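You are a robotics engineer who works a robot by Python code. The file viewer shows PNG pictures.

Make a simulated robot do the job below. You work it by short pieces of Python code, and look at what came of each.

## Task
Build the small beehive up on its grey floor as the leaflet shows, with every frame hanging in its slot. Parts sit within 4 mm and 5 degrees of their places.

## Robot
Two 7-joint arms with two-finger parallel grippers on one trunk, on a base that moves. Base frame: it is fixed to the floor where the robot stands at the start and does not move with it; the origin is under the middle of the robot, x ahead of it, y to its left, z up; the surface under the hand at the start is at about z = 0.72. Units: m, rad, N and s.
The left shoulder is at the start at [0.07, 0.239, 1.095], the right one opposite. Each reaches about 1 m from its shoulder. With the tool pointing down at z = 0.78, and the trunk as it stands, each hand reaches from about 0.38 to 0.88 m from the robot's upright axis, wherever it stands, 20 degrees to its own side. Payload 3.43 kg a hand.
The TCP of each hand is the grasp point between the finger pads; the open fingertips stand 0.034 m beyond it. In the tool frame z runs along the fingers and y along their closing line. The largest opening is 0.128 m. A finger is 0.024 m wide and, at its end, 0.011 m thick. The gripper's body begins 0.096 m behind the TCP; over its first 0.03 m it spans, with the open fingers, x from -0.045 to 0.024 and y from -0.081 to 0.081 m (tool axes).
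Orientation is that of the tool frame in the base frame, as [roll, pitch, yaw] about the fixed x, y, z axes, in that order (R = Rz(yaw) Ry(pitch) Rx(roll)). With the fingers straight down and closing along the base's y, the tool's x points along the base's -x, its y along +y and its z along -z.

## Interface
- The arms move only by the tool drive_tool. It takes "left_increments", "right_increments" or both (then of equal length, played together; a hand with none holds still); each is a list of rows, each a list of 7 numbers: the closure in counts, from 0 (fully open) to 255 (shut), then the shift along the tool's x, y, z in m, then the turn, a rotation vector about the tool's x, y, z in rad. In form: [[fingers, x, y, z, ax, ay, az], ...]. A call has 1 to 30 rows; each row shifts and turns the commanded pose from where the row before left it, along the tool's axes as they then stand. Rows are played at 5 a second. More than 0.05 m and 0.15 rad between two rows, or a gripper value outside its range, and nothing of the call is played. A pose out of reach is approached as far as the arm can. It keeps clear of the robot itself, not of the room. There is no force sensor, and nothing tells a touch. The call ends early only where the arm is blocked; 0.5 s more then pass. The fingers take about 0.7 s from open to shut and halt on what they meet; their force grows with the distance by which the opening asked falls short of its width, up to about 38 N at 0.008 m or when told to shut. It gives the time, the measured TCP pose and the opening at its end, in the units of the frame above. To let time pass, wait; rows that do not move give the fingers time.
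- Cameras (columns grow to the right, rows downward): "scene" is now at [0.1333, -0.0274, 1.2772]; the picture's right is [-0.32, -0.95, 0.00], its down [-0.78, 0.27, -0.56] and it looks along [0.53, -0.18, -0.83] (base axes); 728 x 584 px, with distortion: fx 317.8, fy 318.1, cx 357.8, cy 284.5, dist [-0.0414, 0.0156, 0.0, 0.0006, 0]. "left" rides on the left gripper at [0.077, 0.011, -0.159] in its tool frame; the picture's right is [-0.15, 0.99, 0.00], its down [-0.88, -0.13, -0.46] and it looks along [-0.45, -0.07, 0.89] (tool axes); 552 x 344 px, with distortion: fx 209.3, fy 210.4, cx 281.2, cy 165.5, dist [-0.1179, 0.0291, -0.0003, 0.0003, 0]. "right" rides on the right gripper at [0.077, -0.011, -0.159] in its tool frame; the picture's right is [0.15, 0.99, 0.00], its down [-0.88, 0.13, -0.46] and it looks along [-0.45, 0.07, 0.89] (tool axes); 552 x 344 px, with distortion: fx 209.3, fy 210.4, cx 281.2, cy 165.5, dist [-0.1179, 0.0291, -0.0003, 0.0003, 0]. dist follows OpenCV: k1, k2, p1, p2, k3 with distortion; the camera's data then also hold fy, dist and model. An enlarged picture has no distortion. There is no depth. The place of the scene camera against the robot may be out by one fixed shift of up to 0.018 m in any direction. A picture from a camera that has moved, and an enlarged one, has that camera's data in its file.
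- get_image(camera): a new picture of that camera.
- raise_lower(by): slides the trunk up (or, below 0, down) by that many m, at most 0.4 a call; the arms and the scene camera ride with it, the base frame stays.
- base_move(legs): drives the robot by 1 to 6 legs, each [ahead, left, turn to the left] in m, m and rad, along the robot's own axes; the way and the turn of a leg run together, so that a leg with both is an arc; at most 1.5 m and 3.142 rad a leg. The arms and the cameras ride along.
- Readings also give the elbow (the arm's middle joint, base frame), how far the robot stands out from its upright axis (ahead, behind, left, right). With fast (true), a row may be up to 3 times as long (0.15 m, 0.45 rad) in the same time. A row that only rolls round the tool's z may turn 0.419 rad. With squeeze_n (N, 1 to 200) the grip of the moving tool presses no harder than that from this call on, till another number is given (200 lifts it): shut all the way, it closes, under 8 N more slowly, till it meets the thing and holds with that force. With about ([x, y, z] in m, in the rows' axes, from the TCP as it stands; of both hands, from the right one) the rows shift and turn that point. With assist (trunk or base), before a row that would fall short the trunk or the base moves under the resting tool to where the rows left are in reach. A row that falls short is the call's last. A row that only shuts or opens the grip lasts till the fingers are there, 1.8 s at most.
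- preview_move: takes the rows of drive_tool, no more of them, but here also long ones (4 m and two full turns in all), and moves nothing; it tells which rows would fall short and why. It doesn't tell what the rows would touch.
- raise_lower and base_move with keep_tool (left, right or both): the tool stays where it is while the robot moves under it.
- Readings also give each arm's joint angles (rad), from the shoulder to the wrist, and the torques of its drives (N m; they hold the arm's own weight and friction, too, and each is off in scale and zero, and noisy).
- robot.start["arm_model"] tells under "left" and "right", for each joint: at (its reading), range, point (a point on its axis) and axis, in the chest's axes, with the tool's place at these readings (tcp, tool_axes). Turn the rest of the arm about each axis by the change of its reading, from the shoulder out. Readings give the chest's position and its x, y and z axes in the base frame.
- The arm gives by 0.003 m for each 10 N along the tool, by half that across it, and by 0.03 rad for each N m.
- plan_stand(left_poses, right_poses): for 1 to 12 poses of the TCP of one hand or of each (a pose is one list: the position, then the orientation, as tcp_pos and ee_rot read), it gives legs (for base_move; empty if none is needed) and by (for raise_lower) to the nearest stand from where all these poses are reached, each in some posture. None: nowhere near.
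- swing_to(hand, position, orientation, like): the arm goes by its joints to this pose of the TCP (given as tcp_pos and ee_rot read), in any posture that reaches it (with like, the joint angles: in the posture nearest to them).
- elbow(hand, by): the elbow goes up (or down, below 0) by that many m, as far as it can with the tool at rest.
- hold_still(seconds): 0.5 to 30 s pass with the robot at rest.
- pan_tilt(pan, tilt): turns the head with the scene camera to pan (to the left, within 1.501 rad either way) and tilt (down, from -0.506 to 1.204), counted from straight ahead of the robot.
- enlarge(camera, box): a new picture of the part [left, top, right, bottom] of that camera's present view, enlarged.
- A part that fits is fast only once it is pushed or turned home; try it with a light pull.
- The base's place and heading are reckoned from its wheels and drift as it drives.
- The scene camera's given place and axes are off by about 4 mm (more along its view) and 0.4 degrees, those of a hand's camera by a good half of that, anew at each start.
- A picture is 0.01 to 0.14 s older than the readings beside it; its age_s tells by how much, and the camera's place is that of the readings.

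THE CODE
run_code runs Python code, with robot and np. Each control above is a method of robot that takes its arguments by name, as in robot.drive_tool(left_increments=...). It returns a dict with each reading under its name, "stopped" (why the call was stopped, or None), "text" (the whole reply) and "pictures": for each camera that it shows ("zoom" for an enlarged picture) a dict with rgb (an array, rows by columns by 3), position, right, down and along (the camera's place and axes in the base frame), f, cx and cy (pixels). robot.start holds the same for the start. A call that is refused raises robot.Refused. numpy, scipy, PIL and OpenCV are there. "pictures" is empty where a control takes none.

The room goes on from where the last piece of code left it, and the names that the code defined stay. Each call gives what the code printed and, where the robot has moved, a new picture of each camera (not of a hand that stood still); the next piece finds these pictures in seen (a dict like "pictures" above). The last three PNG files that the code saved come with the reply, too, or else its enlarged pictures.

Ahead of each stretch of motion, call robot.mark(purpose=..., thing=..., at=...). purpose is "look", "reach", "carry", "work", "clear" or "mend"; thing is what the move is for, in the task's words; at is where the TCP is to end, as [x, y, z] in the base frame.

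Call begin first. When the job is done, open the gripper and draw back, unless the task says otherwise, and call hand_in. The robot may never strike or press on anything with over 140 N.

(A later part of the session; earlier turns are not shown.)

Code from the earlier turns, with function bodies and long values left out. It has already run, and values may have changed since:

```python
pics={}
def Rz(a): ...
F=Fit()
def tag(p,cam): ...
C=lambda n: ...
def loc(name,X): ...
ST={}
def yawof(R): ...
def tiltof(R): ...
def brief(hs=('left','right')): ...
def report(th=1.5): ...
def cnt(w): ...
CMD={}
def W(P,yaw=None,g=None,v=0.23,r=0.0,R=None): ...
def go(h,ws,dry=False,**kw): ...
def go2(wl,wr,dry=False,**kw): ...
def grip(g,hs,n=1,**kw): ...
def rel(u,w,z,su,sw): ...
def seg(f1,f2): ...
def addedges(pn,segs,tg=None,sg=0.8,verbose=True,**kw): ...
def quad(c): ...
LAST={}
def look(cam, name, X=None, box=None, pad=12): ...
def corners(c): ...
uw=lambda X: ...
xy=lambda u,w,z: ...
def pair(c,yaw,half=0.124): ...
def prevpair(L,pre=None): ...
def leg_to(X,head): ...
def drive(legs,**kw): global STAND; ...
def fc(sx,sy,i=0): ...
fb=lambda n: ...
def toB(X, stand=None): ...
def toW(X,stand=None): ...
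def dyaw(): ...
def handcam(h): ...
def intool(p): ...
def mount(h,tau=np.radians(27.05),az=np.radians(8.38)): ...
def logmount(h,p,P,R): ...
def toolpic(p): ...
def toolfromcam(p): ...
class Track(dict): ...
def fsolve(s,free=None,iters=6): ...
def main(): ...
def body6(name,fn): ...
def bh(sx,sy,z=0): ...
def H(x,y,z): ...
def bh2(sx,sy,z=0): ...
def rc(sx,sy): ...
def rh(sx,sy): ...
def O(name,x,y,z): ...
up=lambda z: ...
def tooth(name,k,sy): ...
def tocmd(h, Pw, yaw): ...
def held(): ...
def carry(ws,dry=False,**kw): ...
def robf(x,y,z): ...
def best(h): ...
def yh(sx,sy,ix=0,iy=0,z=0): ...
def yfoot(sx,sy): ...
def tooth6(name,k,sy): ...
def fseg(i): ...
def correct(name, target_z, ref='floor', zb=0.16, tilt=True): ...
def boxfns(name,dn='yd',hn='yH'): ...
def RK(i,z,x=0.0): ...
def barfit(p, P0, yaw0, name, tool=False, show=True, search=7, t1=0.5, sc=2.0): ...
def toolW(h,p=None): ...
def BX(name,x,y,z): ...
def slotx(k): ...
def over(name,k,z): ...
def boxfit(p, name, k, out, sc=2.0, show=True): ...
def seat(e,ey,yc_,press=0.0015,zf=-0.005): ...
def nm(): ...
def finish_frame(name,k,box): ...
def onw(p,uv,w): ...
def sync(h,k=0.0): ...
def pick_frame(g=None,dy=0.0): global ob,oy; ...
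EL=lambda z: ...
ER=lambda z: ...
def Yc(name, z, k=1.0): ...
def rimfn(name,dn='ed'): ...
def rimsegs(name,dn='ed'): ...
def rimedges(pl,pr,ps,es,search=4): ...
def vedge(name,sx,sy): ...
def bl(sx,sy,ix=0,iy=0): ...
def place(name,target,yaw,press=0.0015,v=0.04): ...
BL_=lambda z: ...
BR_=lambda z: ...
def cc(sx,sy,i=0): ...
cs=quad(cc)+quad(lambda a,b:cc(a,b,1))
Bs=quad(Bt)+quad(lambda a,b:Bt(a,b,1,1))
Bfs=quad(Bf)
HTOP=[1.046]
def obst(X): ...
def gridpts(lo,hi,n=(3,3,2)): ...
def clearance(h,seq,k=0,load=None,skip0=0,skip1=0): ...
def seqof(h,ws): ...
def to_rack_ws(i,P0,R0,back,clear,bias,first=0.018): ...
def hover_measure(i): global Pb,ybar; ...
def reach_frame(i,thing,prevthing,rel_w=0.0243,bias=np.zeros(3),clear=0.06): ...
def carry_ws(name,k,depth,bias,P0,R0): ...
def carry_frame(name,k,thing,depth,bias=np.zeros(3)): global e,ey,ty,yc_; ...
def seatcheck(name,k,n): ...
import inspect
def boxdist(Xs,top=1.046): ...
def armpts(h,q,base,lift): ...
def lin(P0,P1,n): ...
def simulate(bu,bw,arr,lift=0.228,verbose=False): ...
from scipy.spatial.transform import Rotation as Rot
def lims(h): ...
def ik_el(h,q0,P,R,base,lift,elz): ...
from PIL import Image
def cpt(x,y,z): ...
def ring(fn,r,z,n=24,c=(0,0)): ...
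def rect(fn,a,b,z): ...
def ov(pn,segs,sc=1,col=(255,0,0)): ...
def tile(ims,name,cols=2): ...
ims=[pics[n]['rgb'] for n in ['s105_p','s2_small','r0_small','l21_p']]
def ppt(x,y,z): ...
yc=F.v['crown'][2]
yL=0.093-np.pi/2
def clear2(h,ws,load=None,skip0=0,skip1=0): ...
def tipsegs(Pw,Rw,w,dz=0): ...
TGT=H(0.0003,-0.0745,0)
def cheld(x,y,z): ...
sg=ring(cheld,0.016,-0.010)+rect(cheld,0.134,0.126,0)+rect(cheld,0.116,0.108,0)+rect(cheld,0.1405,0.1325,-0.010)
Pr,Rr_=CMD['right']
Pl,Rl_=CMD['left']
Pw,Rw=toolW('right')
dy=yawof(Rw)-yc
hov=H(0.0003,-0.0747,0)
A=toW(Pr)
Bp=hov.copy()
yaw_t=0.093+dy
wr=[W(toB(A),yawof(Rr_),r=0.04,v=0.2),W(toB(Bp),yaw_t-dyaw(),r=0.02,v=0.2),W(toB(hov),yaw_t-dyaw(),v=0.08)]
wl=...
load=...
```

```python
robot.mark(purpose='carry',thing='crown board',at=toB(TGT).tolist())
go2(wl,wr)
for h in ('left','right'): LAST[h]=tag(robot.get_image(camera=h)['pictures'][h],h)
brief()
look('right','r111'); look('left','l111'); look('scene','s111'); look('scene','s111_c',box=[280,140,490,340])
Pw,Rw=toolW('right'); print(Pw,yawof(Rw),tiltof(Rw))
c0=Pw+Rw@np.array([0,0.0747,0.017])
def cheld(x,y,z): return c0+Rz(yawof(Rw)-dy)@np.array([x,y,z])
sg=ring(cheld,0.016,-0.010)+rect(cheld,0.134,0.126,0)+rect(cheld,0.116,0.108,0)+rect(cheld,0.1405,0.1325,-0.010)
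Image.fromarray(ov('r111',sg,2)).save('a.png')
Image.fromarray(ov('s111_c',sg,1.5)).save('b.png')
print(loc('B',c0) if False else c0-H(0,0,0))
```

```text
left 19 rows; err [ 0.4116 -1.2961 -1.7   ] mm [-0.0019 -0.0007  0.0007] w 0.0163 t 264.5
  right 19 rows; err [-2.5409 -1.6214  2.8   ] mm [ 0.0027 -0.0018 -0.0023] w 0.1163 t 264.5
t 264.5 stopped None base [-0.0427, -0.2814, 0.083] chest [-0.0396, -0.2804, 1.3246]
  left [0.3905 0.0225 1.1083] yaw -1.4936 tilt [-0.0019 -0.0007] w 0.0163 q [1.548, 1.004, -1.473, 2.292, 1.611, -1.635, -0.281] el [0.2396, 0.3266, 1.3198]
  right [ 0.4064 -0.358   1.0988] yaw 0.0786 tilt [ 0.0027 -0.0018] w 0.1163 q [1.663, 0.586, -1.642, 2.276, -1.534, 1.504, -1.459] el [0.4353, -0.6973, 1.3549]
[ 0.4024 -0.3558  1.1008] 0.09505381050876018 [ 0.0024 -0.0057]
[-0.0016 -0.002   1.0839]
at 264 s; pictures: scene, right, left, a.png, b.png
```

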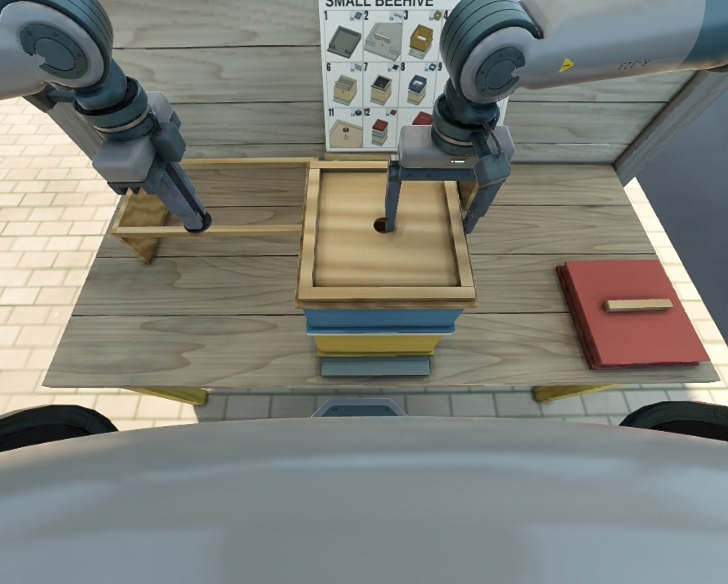

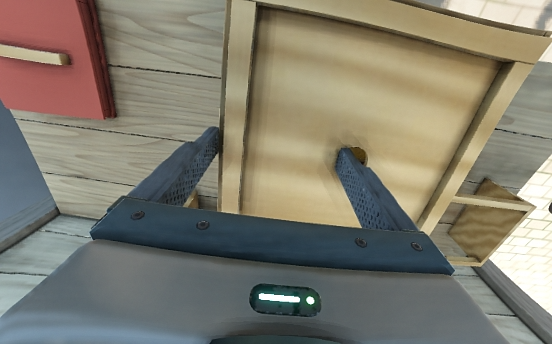

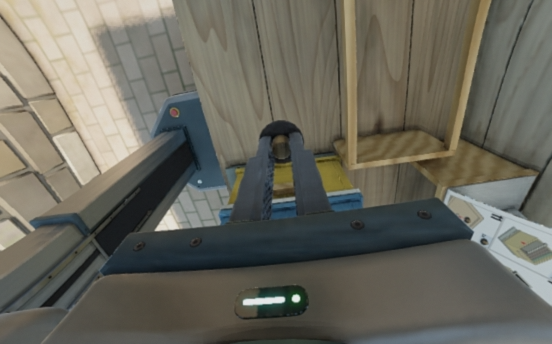

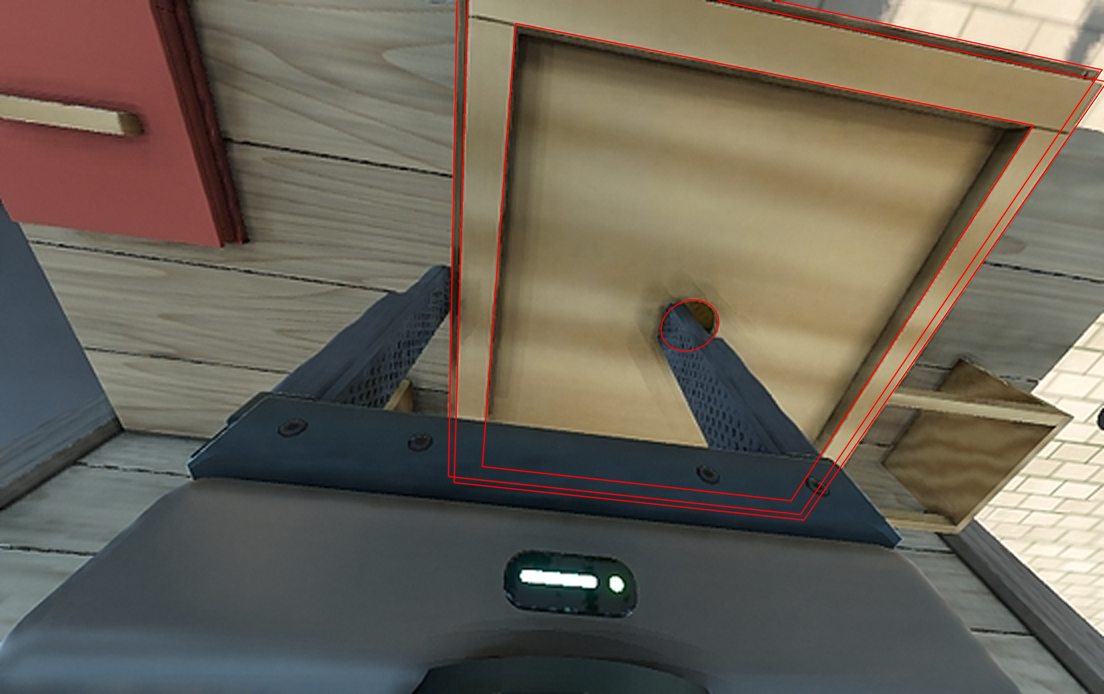

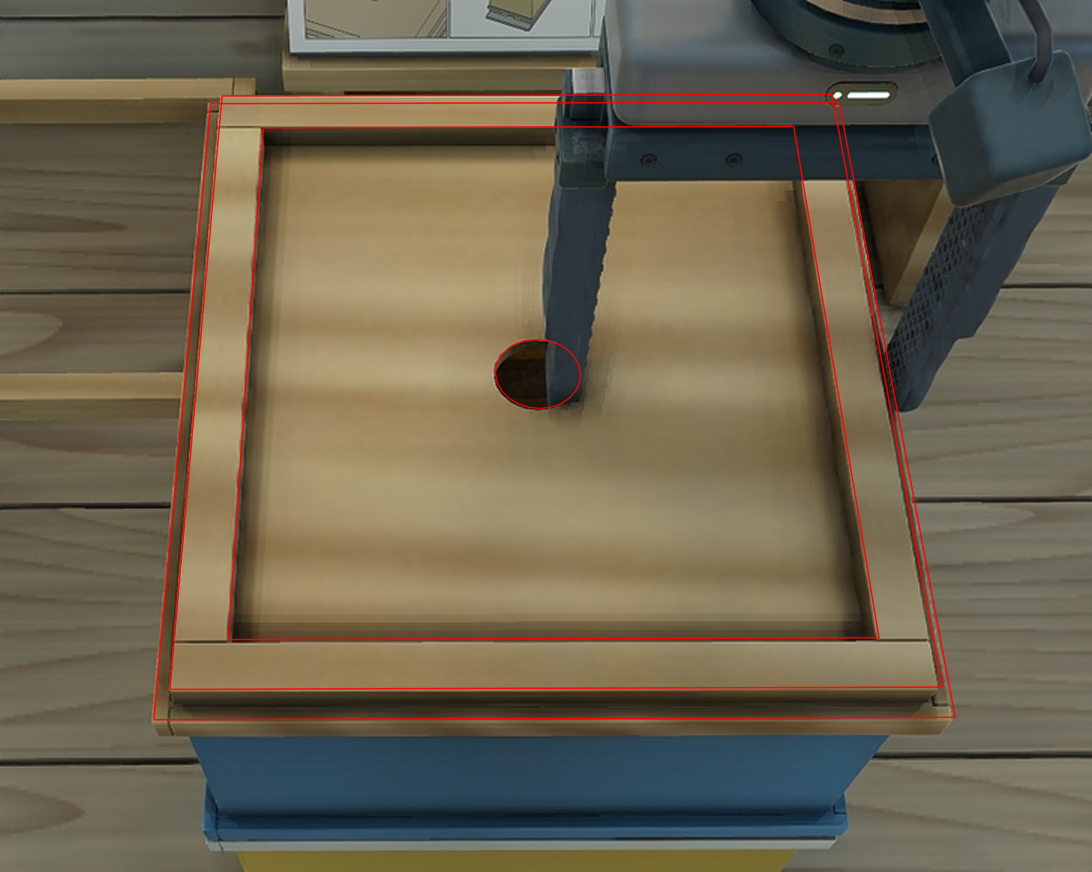

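```python
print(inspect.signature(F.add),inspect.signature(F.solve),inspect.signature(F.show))
print(F.v['ed'],F.v['eh'],F.v['bh'],F.v['bH'],F.v['yd'])
print(len(Bs),len(Bfs),len(cs),len(rimsegs('eh')))
def ev(s):
    try: return np.round(s(F.v),4)
    except Exception as ex: return ex
for s in Bs[:14]: print(type(s), ev(s) if callable(s) else s)
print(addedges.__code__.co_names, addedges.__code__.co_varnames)
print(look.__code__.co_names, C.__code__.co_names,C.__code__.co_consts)
print({k:v for k,v in pics['s111_c'].items() if k!='rgb'})
```

```text
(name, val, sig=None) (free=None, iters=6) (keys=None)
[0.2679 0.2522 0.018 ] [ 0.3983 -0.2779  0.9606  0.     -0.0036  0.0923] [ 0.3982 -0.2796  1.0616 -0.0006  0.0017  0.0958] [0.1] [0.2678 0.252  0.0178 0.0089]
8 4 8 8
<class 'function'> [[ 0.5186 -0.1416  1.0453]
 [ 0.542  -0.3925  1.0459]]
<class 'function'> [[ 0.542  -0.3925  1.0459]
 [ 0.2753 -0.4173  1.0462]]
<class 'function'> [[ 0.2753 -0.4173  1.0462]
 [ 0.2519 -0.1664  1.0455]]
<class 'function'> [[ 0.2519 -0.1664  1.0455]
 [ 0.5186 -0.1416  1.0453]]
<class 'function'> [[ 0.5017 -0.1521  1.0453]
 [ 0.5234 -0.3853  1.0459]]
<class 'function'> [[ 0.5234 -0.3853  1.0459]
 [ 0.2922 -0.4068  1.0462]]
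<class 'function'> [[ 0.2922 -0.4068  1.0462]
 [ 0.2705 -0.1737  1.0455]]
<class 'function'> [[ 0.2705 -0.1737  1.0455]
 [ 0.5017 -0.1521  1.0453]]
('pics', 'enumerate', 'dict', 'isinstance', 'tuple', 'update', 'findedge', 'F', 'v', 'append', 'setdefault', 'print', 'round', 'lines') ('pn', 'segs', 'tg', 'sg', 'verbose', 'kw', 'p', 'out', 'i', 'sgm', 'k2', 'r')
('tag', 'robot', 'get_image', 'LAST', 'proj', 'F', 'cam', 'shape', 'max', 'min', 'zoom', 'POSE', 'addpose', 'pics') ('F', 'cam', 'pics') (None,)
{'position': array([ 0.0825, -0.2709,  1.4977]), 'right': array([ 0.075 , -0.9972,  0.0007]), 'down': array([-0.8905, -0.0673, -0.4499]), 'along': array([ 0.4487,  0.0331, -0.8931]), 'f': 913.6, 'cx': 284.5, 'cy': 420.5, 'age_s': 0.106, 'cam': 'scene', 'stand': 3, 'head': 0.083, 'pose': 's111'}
at 264 s; pictures: none, as the robot has not moved
```

```python
F.add('ch',[c0[0],c0[1],c0[2],0,0,0.091])
chs=rimsegs('ch')
look('scene','s111_r',box=[545,245,720,385]); look('scene','s111_f',box=[295,295,470,385]); look('right','r111_a',box=[200,0,552,230])
print(pics['s111_r']['pose'],pics['r111_a']['pose'])
print(type(rc),len(rc))
addedges('s111_c',chs,search=5); addedges('r111_a',chs,search=4)
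addedges('s111_r',quad(rc),search=5)
addedges('s111_f',[vedge('B',-1,1),vedge('B',-1,-1)],search=5)
F.solve(); F.show(['ch','B','pose_s111','pose_r111','roof']); report()
ims=[]
for n,sgs in [('s111_c',chs),('r111_a',chs),('s111_r',quad(rc)),('s111_f',[vedge('B',-1,1),vedge('B',-1,-1)])]:
    ims.append(ov(n,[tuple(np.array(s(F.v))) for s in sgs]))
tile(ims,'t.png')
```

```text
s111 r111
Traceback (most recent call last):
  File "code116", line 5, in <module>
    print(type(rc),len(rc))
                   ~~~^^^^
TypeError: object of type 'function' has no len()
at 264 s; pictures: 499_zoom.png, 500_zoom.png, 501_zoom.png
```

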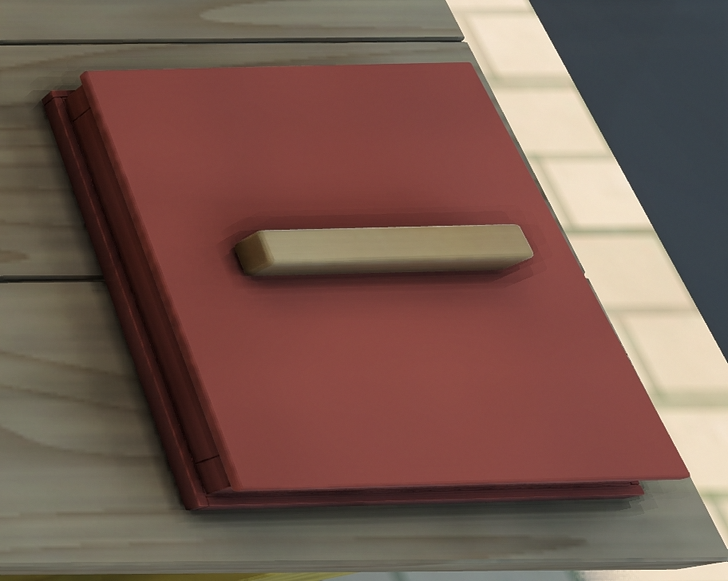

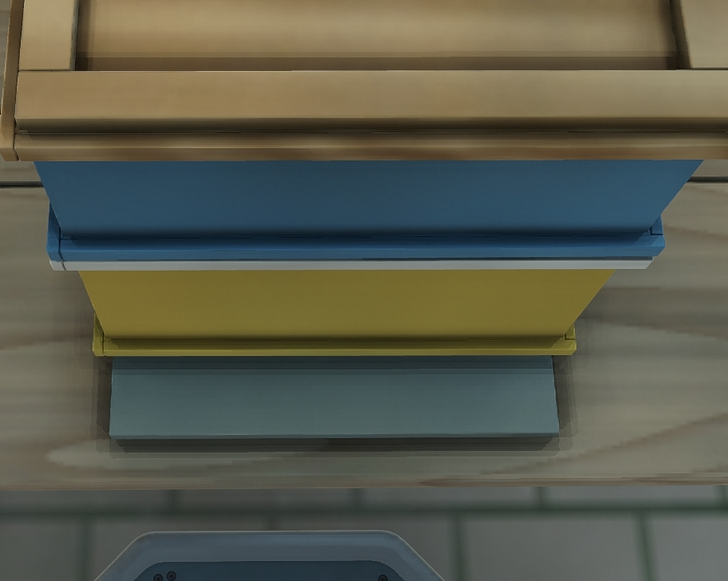

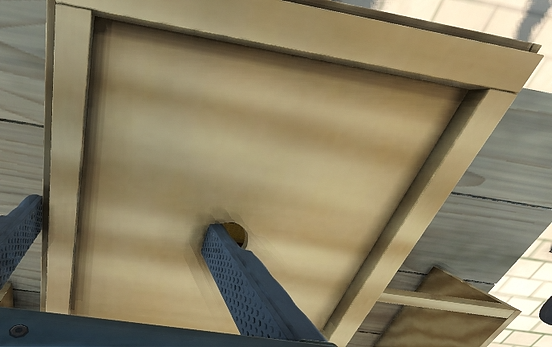

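```python
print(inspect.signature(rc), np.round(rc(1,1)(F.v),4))
rq=[seg(rc(*a),rc(*b_)) for a,b_ in [((1,1),(1,-1)),((1,-1),(-1,-1)),((-1,-1),(-1,1)),((-1,1),(1,1))]]
def bv(sx,sy):
    return lambda v: np.array([body6('B',lambda v:np.array([sx*0.1339,sy*0.126,z]))(v) for z in (-0.04,-0.085)])
print(bv(-1,1)(F.v))
addedges('s111_c',chs,search=5); addedges('r111_a',chs,search=4)
addedges('s111_r',rq,search=5)
addedges('s111_f',[bv(-1,1),bv(-1,-1)],search=5)
F.solve(); F.show(['ch','B','pose_s111','pose_r111','roof']); report()
ims=[]
for n,sgs in [('s111_c',chs),('r111_a',chs),('s111_r',rq),('s111_f',[bv(-1,1),bv(-1,-1)])]:
    ims.append(ov(n,[tuple(np.array(s(F.v))) for s in sgs]))
tile(ims,'t.png')
```

```text
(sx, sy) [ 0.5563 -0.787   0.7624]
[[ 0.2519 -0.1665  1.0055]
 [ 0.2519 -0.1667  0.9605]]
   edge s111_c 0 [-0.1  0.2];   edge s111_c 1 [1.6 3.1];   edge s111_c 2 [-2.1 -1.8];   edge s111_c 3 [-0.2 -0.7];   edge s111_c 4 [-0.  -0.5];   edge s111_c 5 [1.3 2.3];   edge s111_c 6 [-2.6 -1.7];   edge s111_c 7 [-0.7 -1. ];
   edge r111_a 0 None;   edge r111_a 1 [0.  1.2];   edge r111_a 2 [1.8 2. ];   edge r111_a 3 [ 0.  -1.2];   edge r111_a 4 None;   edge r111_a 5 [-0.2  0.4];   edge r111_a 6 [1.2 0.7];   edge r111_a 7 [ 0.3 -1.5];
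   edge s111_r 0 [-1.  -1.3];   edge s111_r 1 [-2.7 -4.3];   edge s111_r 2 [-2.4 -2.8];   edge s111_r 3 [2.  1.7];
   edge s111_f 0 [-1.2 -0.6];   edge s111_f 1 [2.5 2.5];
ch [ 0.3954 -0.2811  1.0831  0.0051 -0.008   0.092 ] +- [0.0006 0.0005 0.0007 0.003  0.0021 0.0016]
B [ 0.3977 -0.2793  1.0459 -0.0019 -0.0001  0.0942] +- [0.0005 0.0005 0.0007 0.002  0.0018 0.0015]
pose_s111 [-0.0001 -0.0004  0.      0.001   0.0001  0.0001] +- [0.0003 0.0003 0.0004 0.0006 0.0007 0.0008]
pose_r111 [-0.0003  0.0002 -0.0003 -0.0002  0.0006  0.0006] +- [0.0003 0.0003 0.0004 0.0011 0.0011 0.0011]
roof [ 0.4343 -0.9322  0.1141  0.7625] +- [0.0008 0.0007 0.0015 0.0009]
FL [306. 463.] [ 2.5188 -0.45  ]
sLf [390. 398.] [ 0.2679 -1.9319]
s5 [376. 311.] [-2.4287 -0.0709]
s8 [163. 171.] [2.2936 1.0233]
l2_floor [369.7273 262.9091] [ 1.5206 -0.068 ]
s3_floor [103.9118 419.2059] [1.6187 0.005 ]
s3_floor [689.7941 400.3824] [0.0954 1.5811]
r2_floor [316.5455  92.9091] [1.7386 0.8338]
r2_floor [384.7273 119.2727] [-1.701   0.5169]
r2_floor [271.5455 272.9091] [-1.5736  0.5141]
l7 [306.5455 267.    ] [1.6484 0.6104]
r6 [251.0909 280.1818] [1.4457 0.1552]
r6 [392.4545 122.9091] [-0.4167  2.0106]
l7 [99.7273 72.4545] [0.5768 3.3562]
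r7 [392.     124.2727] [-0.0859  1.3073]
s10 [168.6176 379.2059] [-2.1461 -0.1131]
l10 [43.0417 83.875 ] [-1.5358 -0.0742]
at 264 s; pictures: t.png
```

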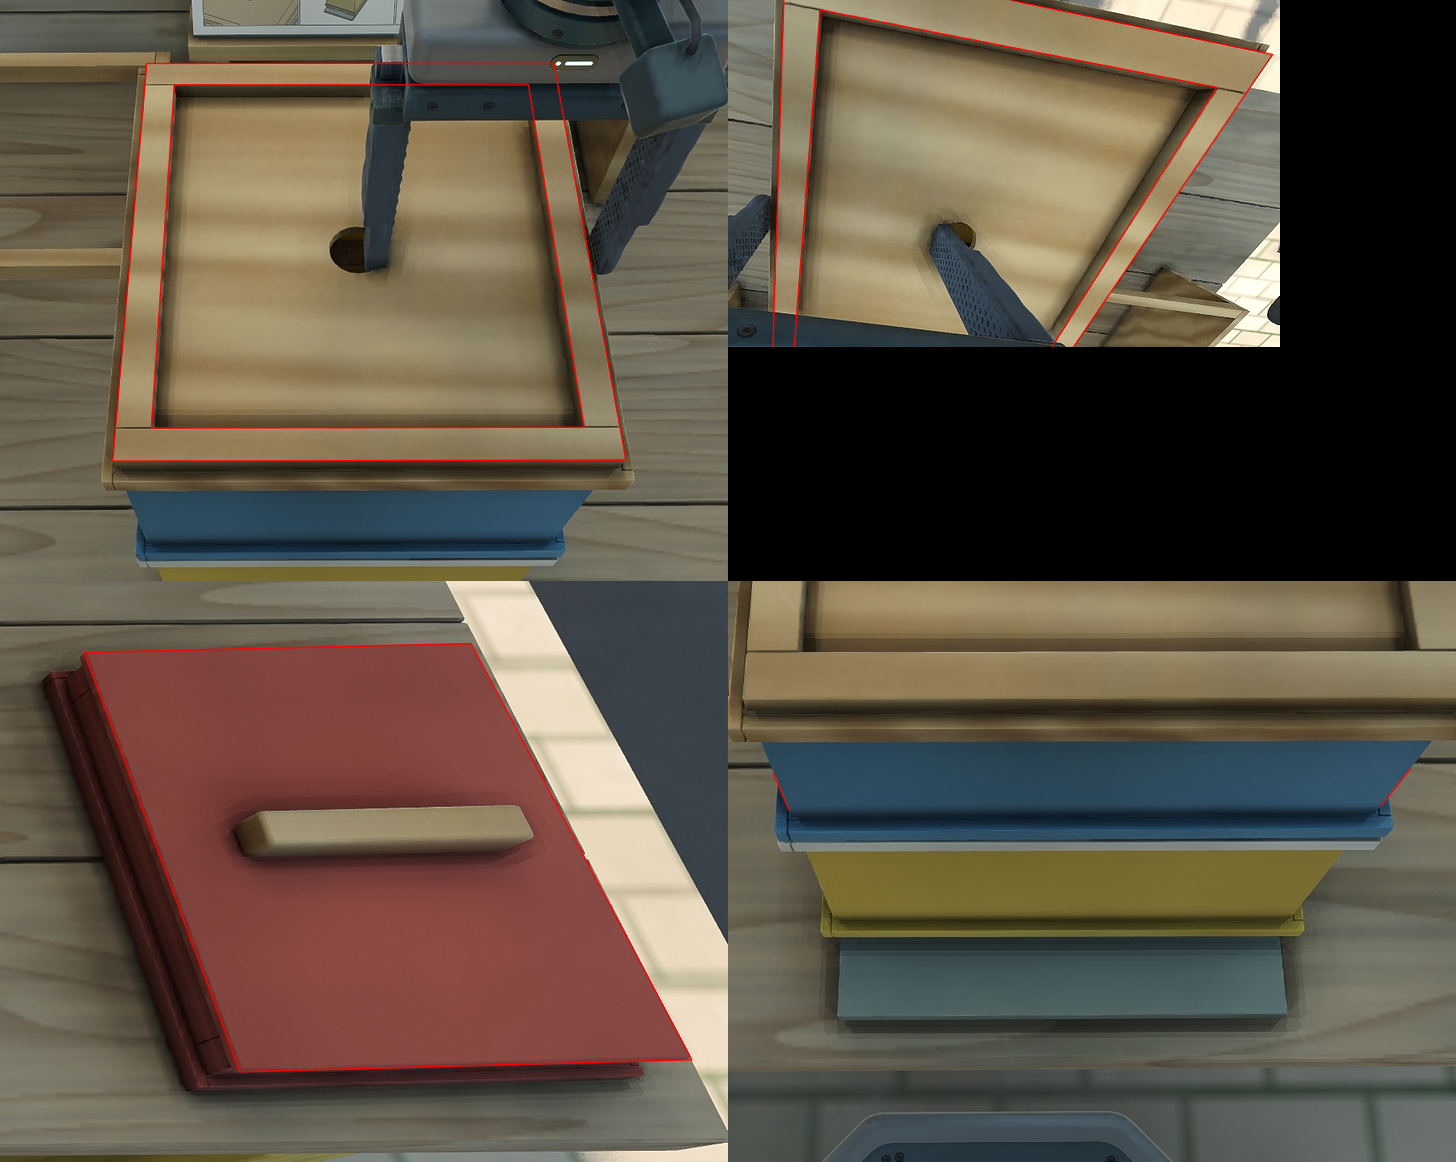

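```python
def place1(h,name,target,yaw,press=0.0012,first=0.007,v=0.04):
    v6=F.v[name]; c=toB(np.array(v6[:3])); t=toB(np.array(target))
    Rc=Rot.from_euler('xyz',[v6[3],v6[4],v6[5]-dyaw()]).as_matrix()
    D=Rz(yaw-dyaw())@Rc.T
    P,R=CMD[h]
    Pn=t+D@(P-c); Rn=D@R
    Pm=Pn+up(c[2]-t[2]-first)
    print('shift',np.round((Pn-P)*1000,1),'rot',np.round(Rot.from_matrix(D).as_rotvec(),4))
    return go(h,[W(Pm,R=Rn,v=0.025),W(Pn-up(press),R=Rn,v=v)])
print(np.round(Rot.from_matrix(np.eye(3)).as_rotvec(),3), body6('ch',lambda v:np.array([0.1,0,0]))(F.v)-F.v['ch'][:3], Rot.from_euler('xyz',F.v['ch'][3:]).apply([0.1,0,0]))
T0=np.array(ST['right_joint torques'])
place1('right','ch',[0.3975,-0.2793,1.0619],0.0937)
LAST['right']=tag(robot.get_image(camera='right')['pictures']['right'],'right')
brief(('right',)); print('dT',np.round(np.array(ST['right_joint torques'])-T0,2))
look('scene','s112_c',box=[280,140,490,340]); look('right','r112_a',box=[200,0,552,230]); look('scene','s112_r',box=[545,245,720,385]); look('scene','s112_f',box=[295,295,470,385])
F.add('CR',[0.3975,-0.2793,1.0619,0,0,0.0937]); CRs=rimsegs('CR')
addedges('s112_c',CRs,search=6); addedges('r112_a',CRs,search=4); addedges('s112_r',rq,search=5); addedges('s112_f',[bv(-1,1),bv(-1,-1)],search=5)
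F.solve(); F.show(['CR','B'])
tile([ov('s112_c',[tuple(np.array(s(F.v))) for s in CRs]),pics['s112_f']['rgb']],'t.png')
```

```text
[0. 0. 0.] [0.0996 0.0092 0.0008] [0.0996 0.0092 0.0008]
shift [  2.3   1.8 -20.9] rot [-0.0057  0.0076  0.0017]
  right 4 rows; err [-1.9721 -2.3582  4.3796] mm [ 0.0026 -0.0019  0.0039] w 0.1163 t 265.8
t 265.8 stopped None base [-0.0427, -0.2815, 0.083] chest [-0.0401, -0.2803, 1.3241]
  right [ 0.4093 -0.3569  1.0783] yaw 0.0866 tilt [-0.0031  0.0058] w 0.1163 q [1.639, 0.579, -1.679, 2.255, -1.569, 1.48, -1.478] el [0.4337, -0.6922, 1.3452]
dT [-1.83 -0.44 -1.64  0.   -0.33  0.15  0.12]
   edge s112_c 0 [ 0.2 -0.6];   edge s112_c 1 [ 0.8 -1.6];   edge s112_c 2 [ 2.  -0.7];   edge s112_c 3 [ 1.8 -0.9];   edge s112_c 4 [-0.4  0.1];   edge s112_c 5 [ 0.7 -1.7];   edge s112_c 6 [ 1.4 -0.4];   edge s112_c 7 [ 1.3 -0.9];
   edge r112_a 0 None;   edge r112_a 1 [ 1.2 -0.6];   edge r112_a 2 [2.4 0.9];   edge r112_a 3 [1.5 0.5];   edge r112_a 4 None;   edge r112_a 5 [ 0.9 -0.9];   edge r112_a 6 [3.8 0.3];   edge r112_a 7 [ 1.8 -0. ];
   edge s112_r 0 [-1.2 -1.2];   edge s112_r 1 [-5.9 -2.1];   edge s112_r 2 [-0.5 -0.6];   edge s112_r 3 [1.3 1.2];
   edge s112_f 0 [-0.9 -0.6];   edge s112_f 1 [1.  0.9];
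CR [ 0.3979 -0.2793  1.061   0.0036  0.0009  0.1013] +- [0.0006 0.0005 0.0007 0.0031 0.0022 0.0016]
B [ 0.3979 -0.2792  1.046  -0.0014 -0.0001  0.0946] +- [0.0005 0.0005 0.0007 0.002  0.0018 0.0015]
at 266 s; pictures: scene, right, t.png
```

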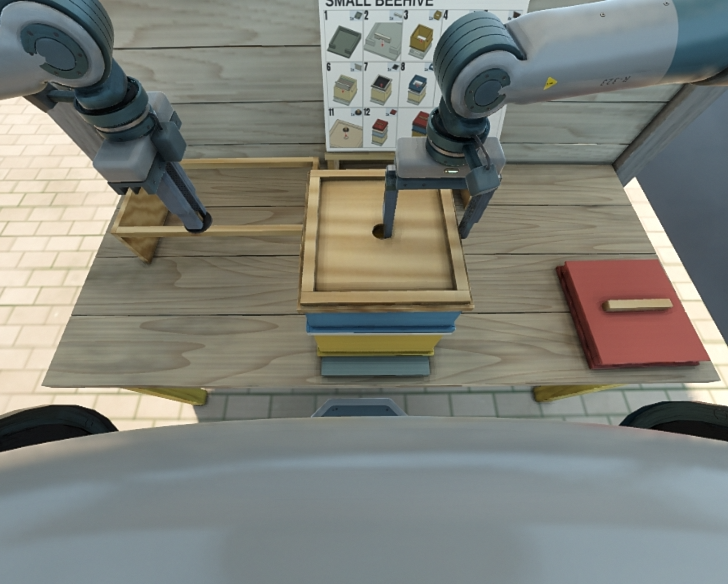

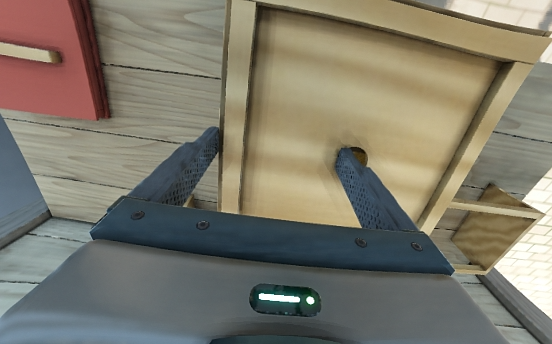

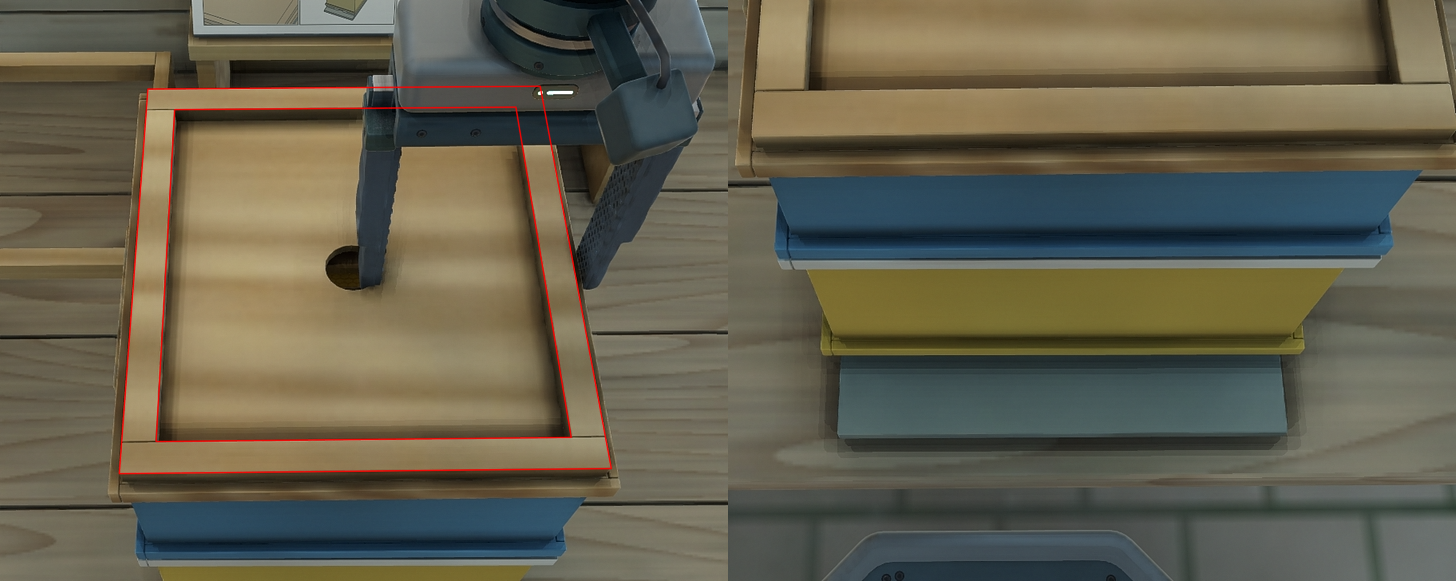

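```python
P,R=CMD['right']
robot.mark(purpose='clear',thing='crown board',at=(P+up(0.065)).tolist())
grip(0,['right'],squeeze_n=200)
LAST['right']=tag(robot.get_image(camera='right')['pictures']['right'],'right')
sync('right',0.0)
Pw,Rw=toolW('right')
for sy in (-1,1): print(np.round(Rz(-F.v['CR'][5])@(Pw+Rw@np.array([0,sy*0.0639,0.034])-F.v['CR'][:3])*1000,1))
P,R=CMD['right']
go('right',[W(P+up(0.016),R=R,v=0.045),W(P+up(0.06),R=R,v=0.2)])
LAST['right']=tag(robot.get_image(camera='right')['pictures']['right'],'right')
brief()
look('scene','s113_c',box=[280,140,490,340])
Image.fromarray(ov('s113_c',[tuple(np.array(s(F.v))) for s in CRs],1.3)).save('a.png')
sync('right',0.0)
HTOP[0]=1.061
yr=F.v['roof'][2]-np.pi/2
GRf=O('roof',0,0,0); GRf[2]=0.8005
hovRf=GRf+up(0.03)
CRc=np.array(F.v['CR'][:3])
hovP=CRc.copy(); hovP[2]=1.1076
wr=[W(toB(xy(0.37,-0.62,1.13)),-0.5,g=cnt(0.07),r=0.1,v=0.25),W(toB(hovRf+up(0.05)),yr-dyaw(),g=cnt(0.04),r=0.04,v=0.25),W(toB(hovRf),yr-dyaw(),v=0.12)]
wl=[W(toB(xy(0.375,-0.12,1.135)),yL-dyaw(),r=0.05,v=0.2),W(toB(hovP+up(0.028)),yL-dyaw(),r=0.02,v=0.2),W(toB(hovP),yL-dyaw(),v=0.08)]
pl=np.array([[x,y,0.0486] for x in (-0.023,0.023) for y in (-0.023,0.023)])
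clear2('right',wr); clear2('left',wl,load=pl,skip1=3)
go2(wl,wr,dry=True);
```

```text
grip [0.1282] None
[   0.7 -138.7  -19. ]
[  1.2 -10.9 -19. ]
  right 5 rows; err [-1.5537  0.3454 -0.5214] mm [-0.0022  0.0078 -0.0024] w 0.1282 t 267.9
t 267.9 stopped None base [-0.0427, -0.2814, 0.083] chest [-0.0404, -0.2806, 1.3243]
  left [0.3904 0.0226 1.108 ] yaw -1.4936 tilt [-0.0019 -0.0007] w 0.0163 q [1.548, 1.004, -1.471, 2.292, 1.611, -1.637, -0.281] el [0.2355, 0.3234, 1.3196]
  right [ 0.4093 -0.3559  1.1355] yaw 0.0776 tilt [-0.0022  0.0079] w 0.1282 q [1.724, 0.583, -1.599, 2.246, -1.431, 1.536, -1.485] el [0.4278, -0.6952, 1.3812]
right 19 {'hand': 0.167, 'tips': 0.039, 'arm': 0.255} ik err 0.0000 marg 0.20 [ 0.83  1.42 -1.46  1.42 -1.59  0.94 -1.59]
left 12 {'hand': 0.143, 'tips': 0.013, 'load': 0.025, 'arm': 0.228} ik err 0.0000 marg 0.23 [ 1.75  0.2  -1.72  2.03  1.69 -1.4   0.23]
21 rows: every row is in reach
at 268 s; pictures: scene, right, a.png
```

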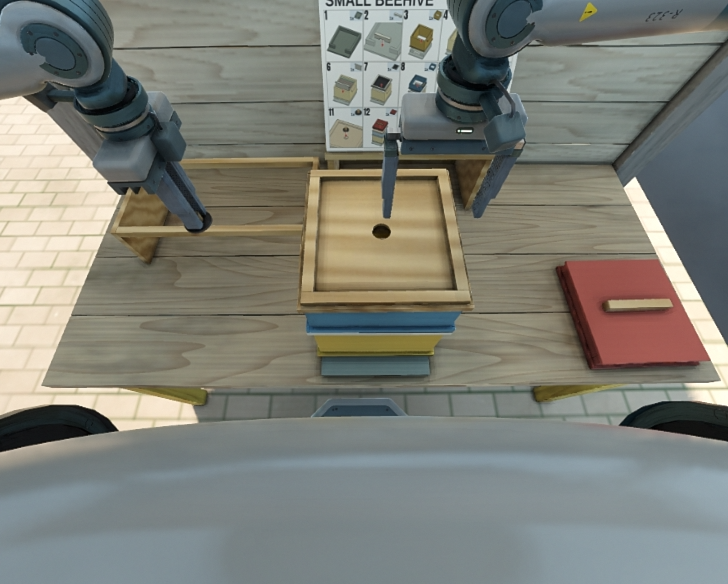

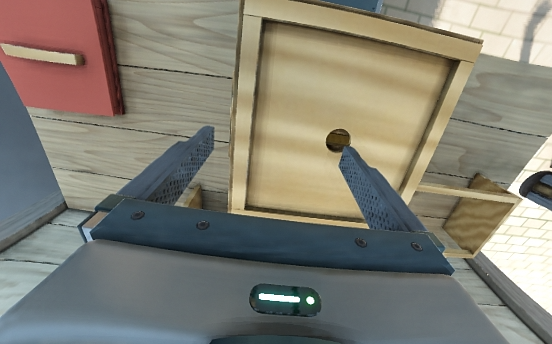

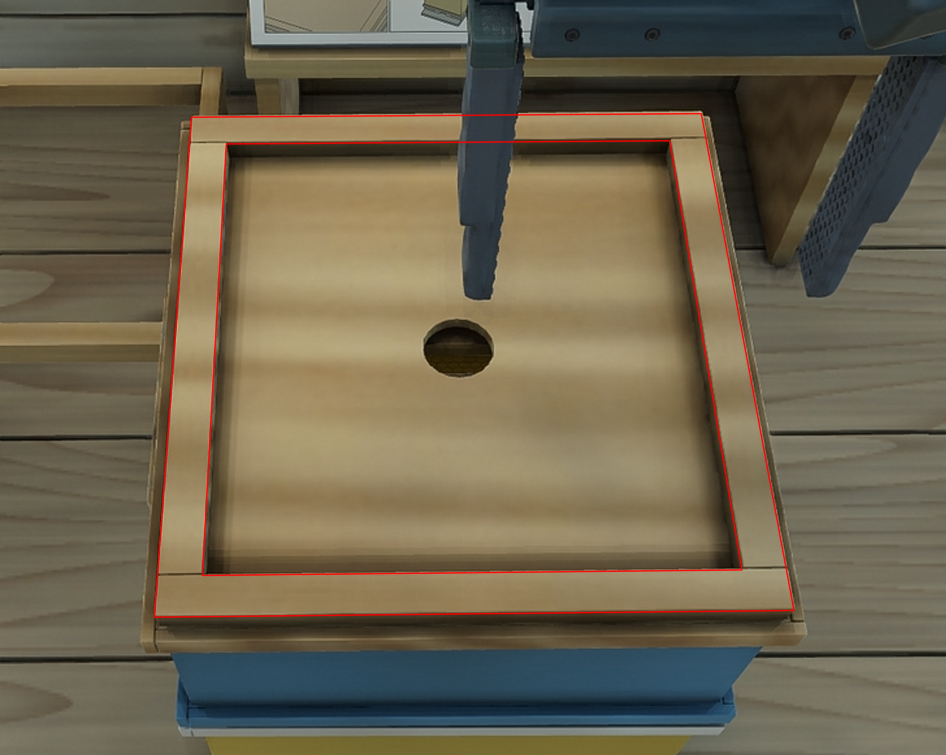

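```python
look('right','r113_p',box=[505,160,552,215])
robot.mark(purpose='carry',thing='plug',at=toB(np.array([CRc[0],CRc[1],1.0931])).tolist())
go2(wl,wr)
for h in ('left','right'): LAST[h]=tag(robot.get_image(camera=h)['pictures'][h],h)
brief()
look('scene','s114_c',box=[280,140,490,340]); look('scene','s114_p',box=[355,195,410,250]); look('left','l114_p',box=[245,100,320,170]); look('left','l114'); look('right','r114')
Pw,Rw=toolW('left'); print(Pw,Pw-CRc)
def crf(x,y,z): return CRc+Rot.from_euler('xyz',F.v['CR'][3:]).apply([x,y,z])
def plf(x,y,z): return Pw+Rw@np.array([x,y,z])
sg=ring(crf,0.016,-0.010)+ring(plf,0.023,0.0381)+ring(plf,0.023,0.0421)
tile([ov('s114_p',sg),ov('l114_p',sg),pics['r113_p']['rgb'],ov('s114_c',[tuple(np.array(s(F.v))) for s in CRs])],'t.png')
```

```text
left 21 rows; err [ 0.5891  0.6693 -2.    ] mm [-0.0019 -0.0007  0.0014] w 0.0163 t 273.3
  right 21 rows; err [-1.6216  2.6509 -0.2   ] mm [0.0032 0.008  0.0045] w 0.0401 t 273.3
t 273.3 stopped None base [-0.0427, -0.2815, 0.083] chest [-0.0399, -0.2846, 1.3221]
  left [ 0.404  -0.2811  1.1056] yaw -1.4936 tilt [-0.0019 -0.0007] w 0.0163 q [1.595, 0.223, -1.534, 2.042, 1.606, -1.595, 0.25] el [0.4253, 0.058, 1.3321]
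  right [ 0.427  -0.9326  0.8303] yaw -1.4696 tilt [0.0032 0.008 ] w 0.0401 q [1.279, 1.414, -1.976, 1.449, -1.525, 0.881, -1.569] el [0.1629, -0.9269, 1.282]
[ 0.3976 -0.2805  1.1071] [-0.0003 -0.0012  0.0461]
at 273 s; pictures: scene, right, left, t.png
```

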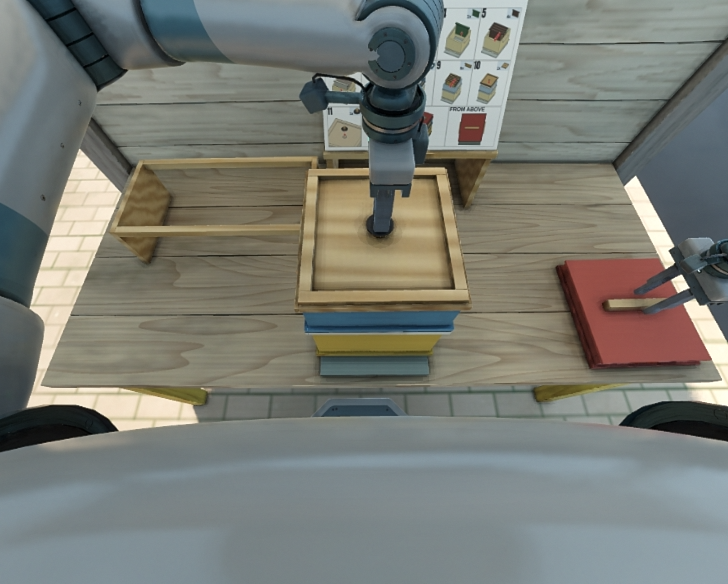

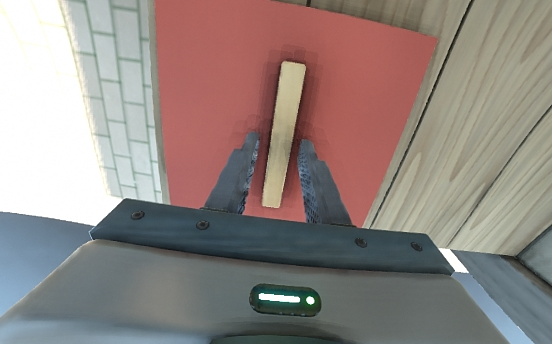

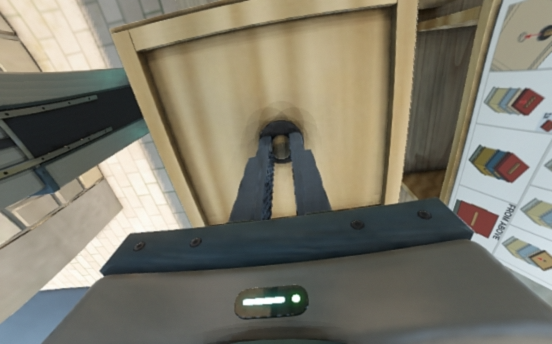

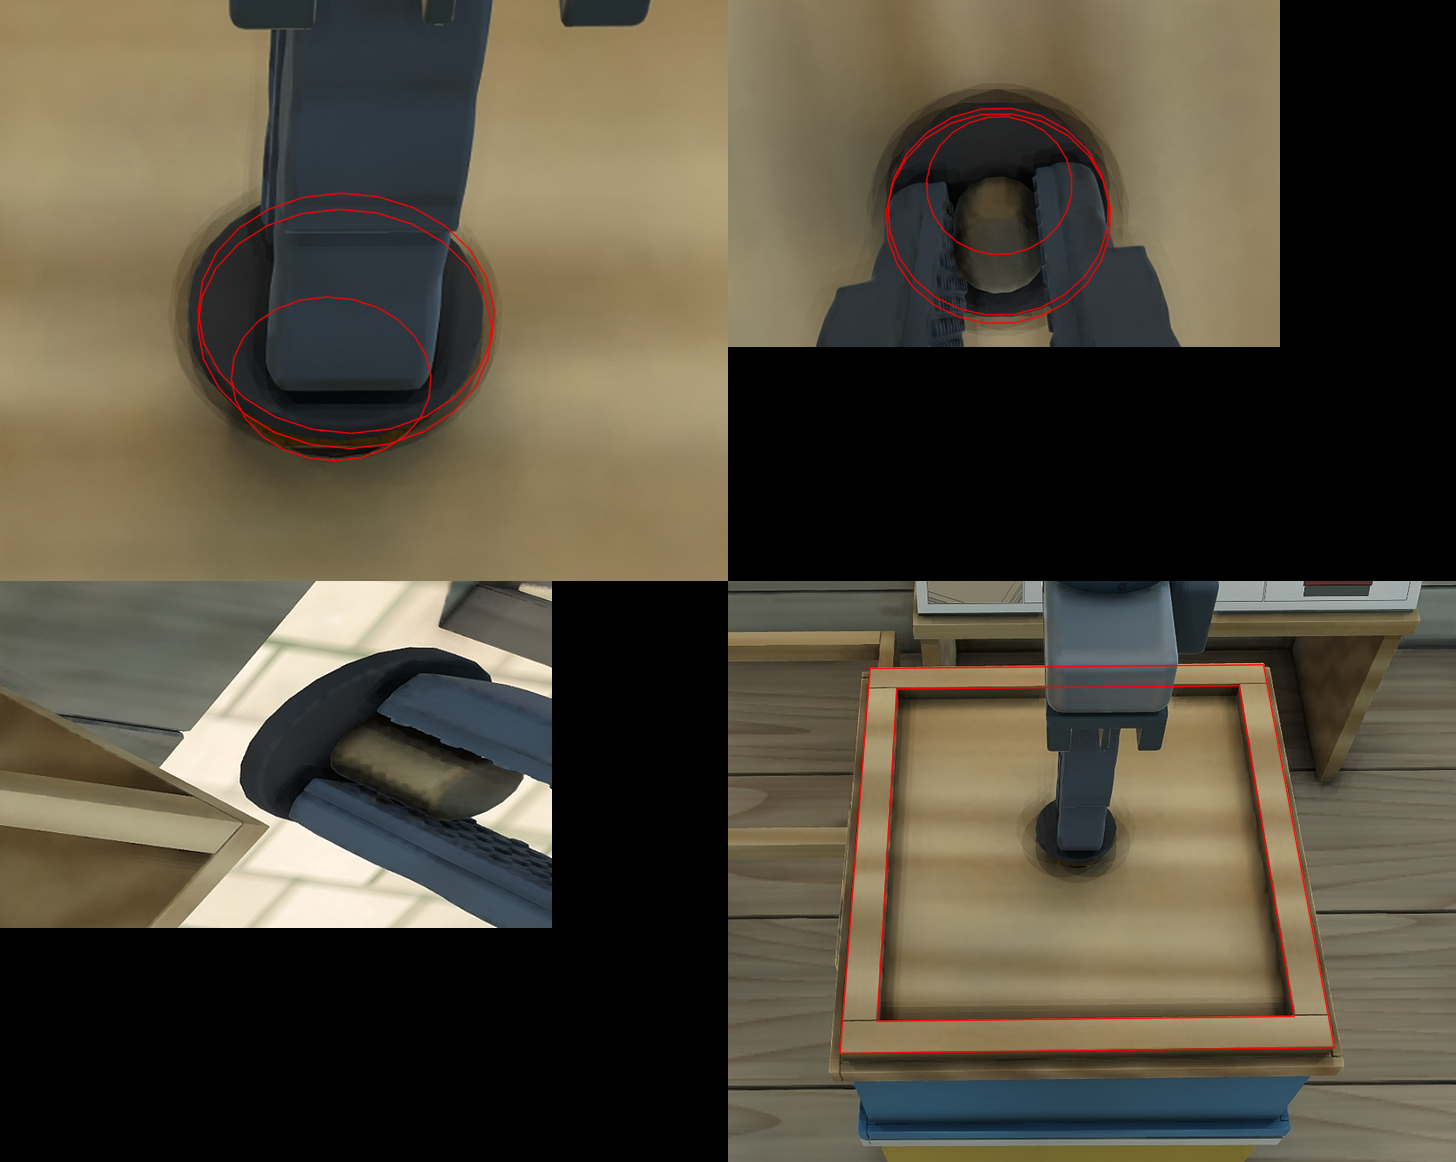

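```python
look('left','l114_a',box=[100,0,430,230]); look('right','r114_a',box=[140,0,450,230]); look('scene','s114_r',box=[545,245,720,385])
addedges('s114_c',CRs,search=5); addedges('l114_a',CRs,search=4); addedges('r114_a',rq,search=4); addedges('s114_r',rq,search=6)
F.solve(); F.show(['CR','roof','rfd','pose_l114','pose_s114','pose_r114'])
CRc=np.array(F.v['CR'][:3])
Pw,Rw=toolW('left',pics['l114']); print('left tcp - hole',Pw-CRc)
Pr,Rr2=toolW('right',pics['r114']); print('right in roof',loc('roof',Pr),yawof(Rr2)+np.pi/2-F.v['roof'][2],tiltof(Rr2))
def plf(x,y,z): return Pw+Rw@np.array([x+0.0012,y,z])
sg=ring(crf,0.016,-0.010)+ring(plf,0.023,0.0381)+ring(plf,0.023,0.0421)
def rff(x,y,z): return O('roof',x,y,z)
sr_=rect(rff,0.01075,0.080,0.0228)+rect(rff,0.1377,0.13,0)
tile([ov('s114_p',sg),ov('l114_p',sg),ov('s114_r',sr_),ov('r114_a',sr_)],'t.png')
```

```text
edge s114_c 0 [-1.1 -1.7];   edge s114_c 1 [-0.8 -0.8];   edge s114_c 2 [0.9 0.5];   edge s114_c 3 [-0.3 -0. ];   edge s114_c 4 [-1.2 -2.1];   edge s114_c 5 [-0.7 -0.9];   edge s114_c 6 [0.7 0.4];   edge s114_c 7 [-0.4 -0.4];
   edge l114_a 0 [1.2 0.8];   edge l114_a 1 None;   edge l114_a 2 [-2.4 -3.3];   edge l114_a 3 [-0.2 -0.3];   edge l114_a 4 [1.6 1. ];   edge l114_a 5 [3.9 4.5];   edge l114_a 6 [-2.6 -3.4];   edge l114_a 7 [-0.1 -0.1];
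   edge r114_a 0 [-2.5 -1.5];   edge r114_a 1 None;   edge r114_a 2 [0.9 1.1];   edge r114_a 3 [-1.  -0.8];
   edge s114_r 0 [-1.1 -1.2];   edge s114_r 1 [-6.4 -1.8];   edge s114_r 2 [ 0.1 -0.2];   edge s114_r 3 [2.3 0.9];
CR [ 0.3977 -0.2792  1.0615  0.0037  0.0018  0.1023] +- [0.0005 0.0005 0.0006 0.002  0.0017 0.0013]
roof [ 0.4347 -0.9322  0.1141  0.7627] +- [0.0008 0.0005 0.0013 0.0007]
rfd [0.2769 0.2604 0.1602 0.0215 0.0227] +- [0.0003 0.0004 0.0012 0.0011 0.0011]
Traceback (most recent call last):
  File "code121", line 3, in <module>
    F.solve(); F.show(['CR','roof','rfd','pose_l114','pose_s114','pose_r114'])
               ~~~~~~^^^^^^^^^^^^^^^^^^^^^^^^^^^^^^^^^^^^^^^^^^^^^^^^^^^^^^^^^
KeyError: 'pose_l114'
at 273 s; pictures: 528_zoom.png, 529_zoom.png, 530_zoom.png
```

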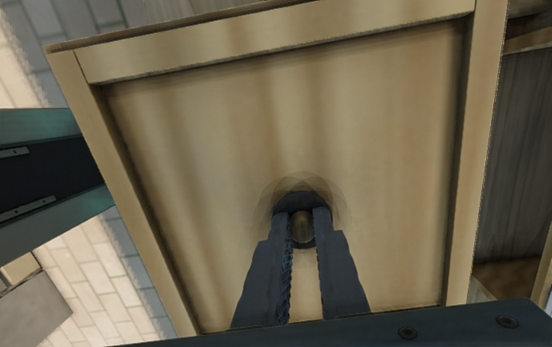

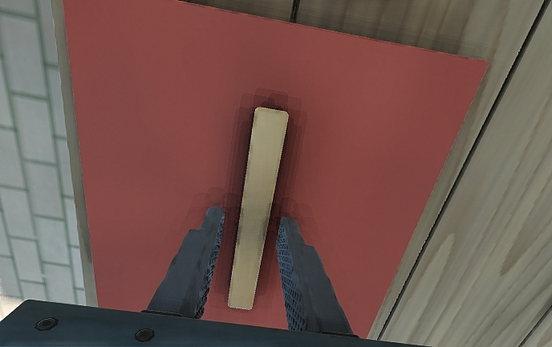

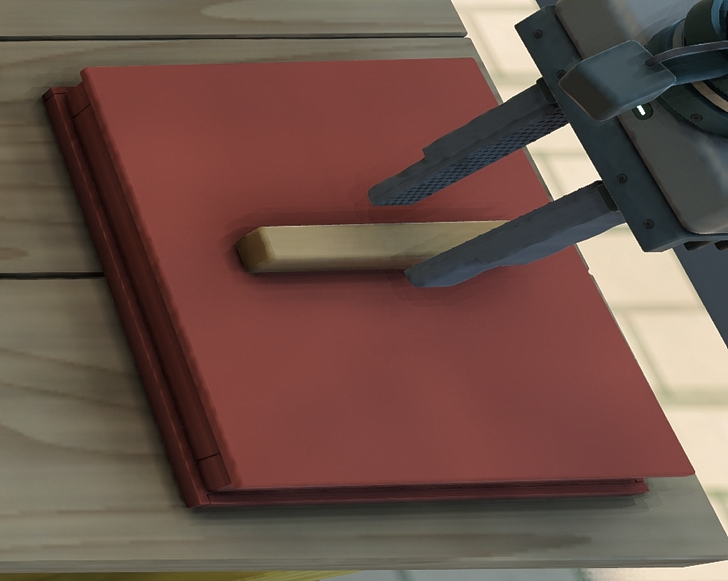

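```python
print([(n,pics[n].get('pose')) for n in ['l114','l114_a','l114_p','r114','r114_a','s114_c','s114_p','s114_r']])
CRc=np.array(F.v['CR'][:3])
Pw,Rw=toolW('left',pics['l114_a']); print('left tcp - hole',Pw-CRc, toolW('left',pics['l114'])[0]-CRc)
Pw,Rw=toolW('left',pics['l114'])
Pr,Rr2=toolW('right',pics['r114']); print('right in roof',loc('roof',Pr),yawof(Rr2)+np.pi/2-F.v['roof'][2],tiltof(Rr2))
def plf(x,y,z): return Pw+Rw@np.array([x+0.0012,y,z])
sg=ring(crf,0.016,-0.010)+ring(plf,0.023,0.0381)+ring(plf,0.023,0.0421)
def rff(x,y,z): return O('roof',x,y,z)
sr_=rect(rff,0.01075,0.080,0.0228)+rect(rff,0.1385,0.13,0)
tile([ov('s114_p',sg),ov('l114_p',sg),ov('s114_r',sr_),ov('r114_a',sr_)],'t.png')
```

```text
[('l114', 'l115'), ('l114_a', 'l115'), ('l114_p', 'l115'), ('r114', 'r115'), ('r114_a', 'r115'), ('s114_c', 's115'), ('s114_p', 's115'), ('s114_r', 's115')]
left tcp - hole [ 0.0007 -0.0012  0.0456] [ 0.0007 -0.0012  0.0456]
right in roof [-0.0011  0.0008  0.0668] 0.004470252897701463 [0.0006 0.0099]
at 273 s; pictures: t.png
```

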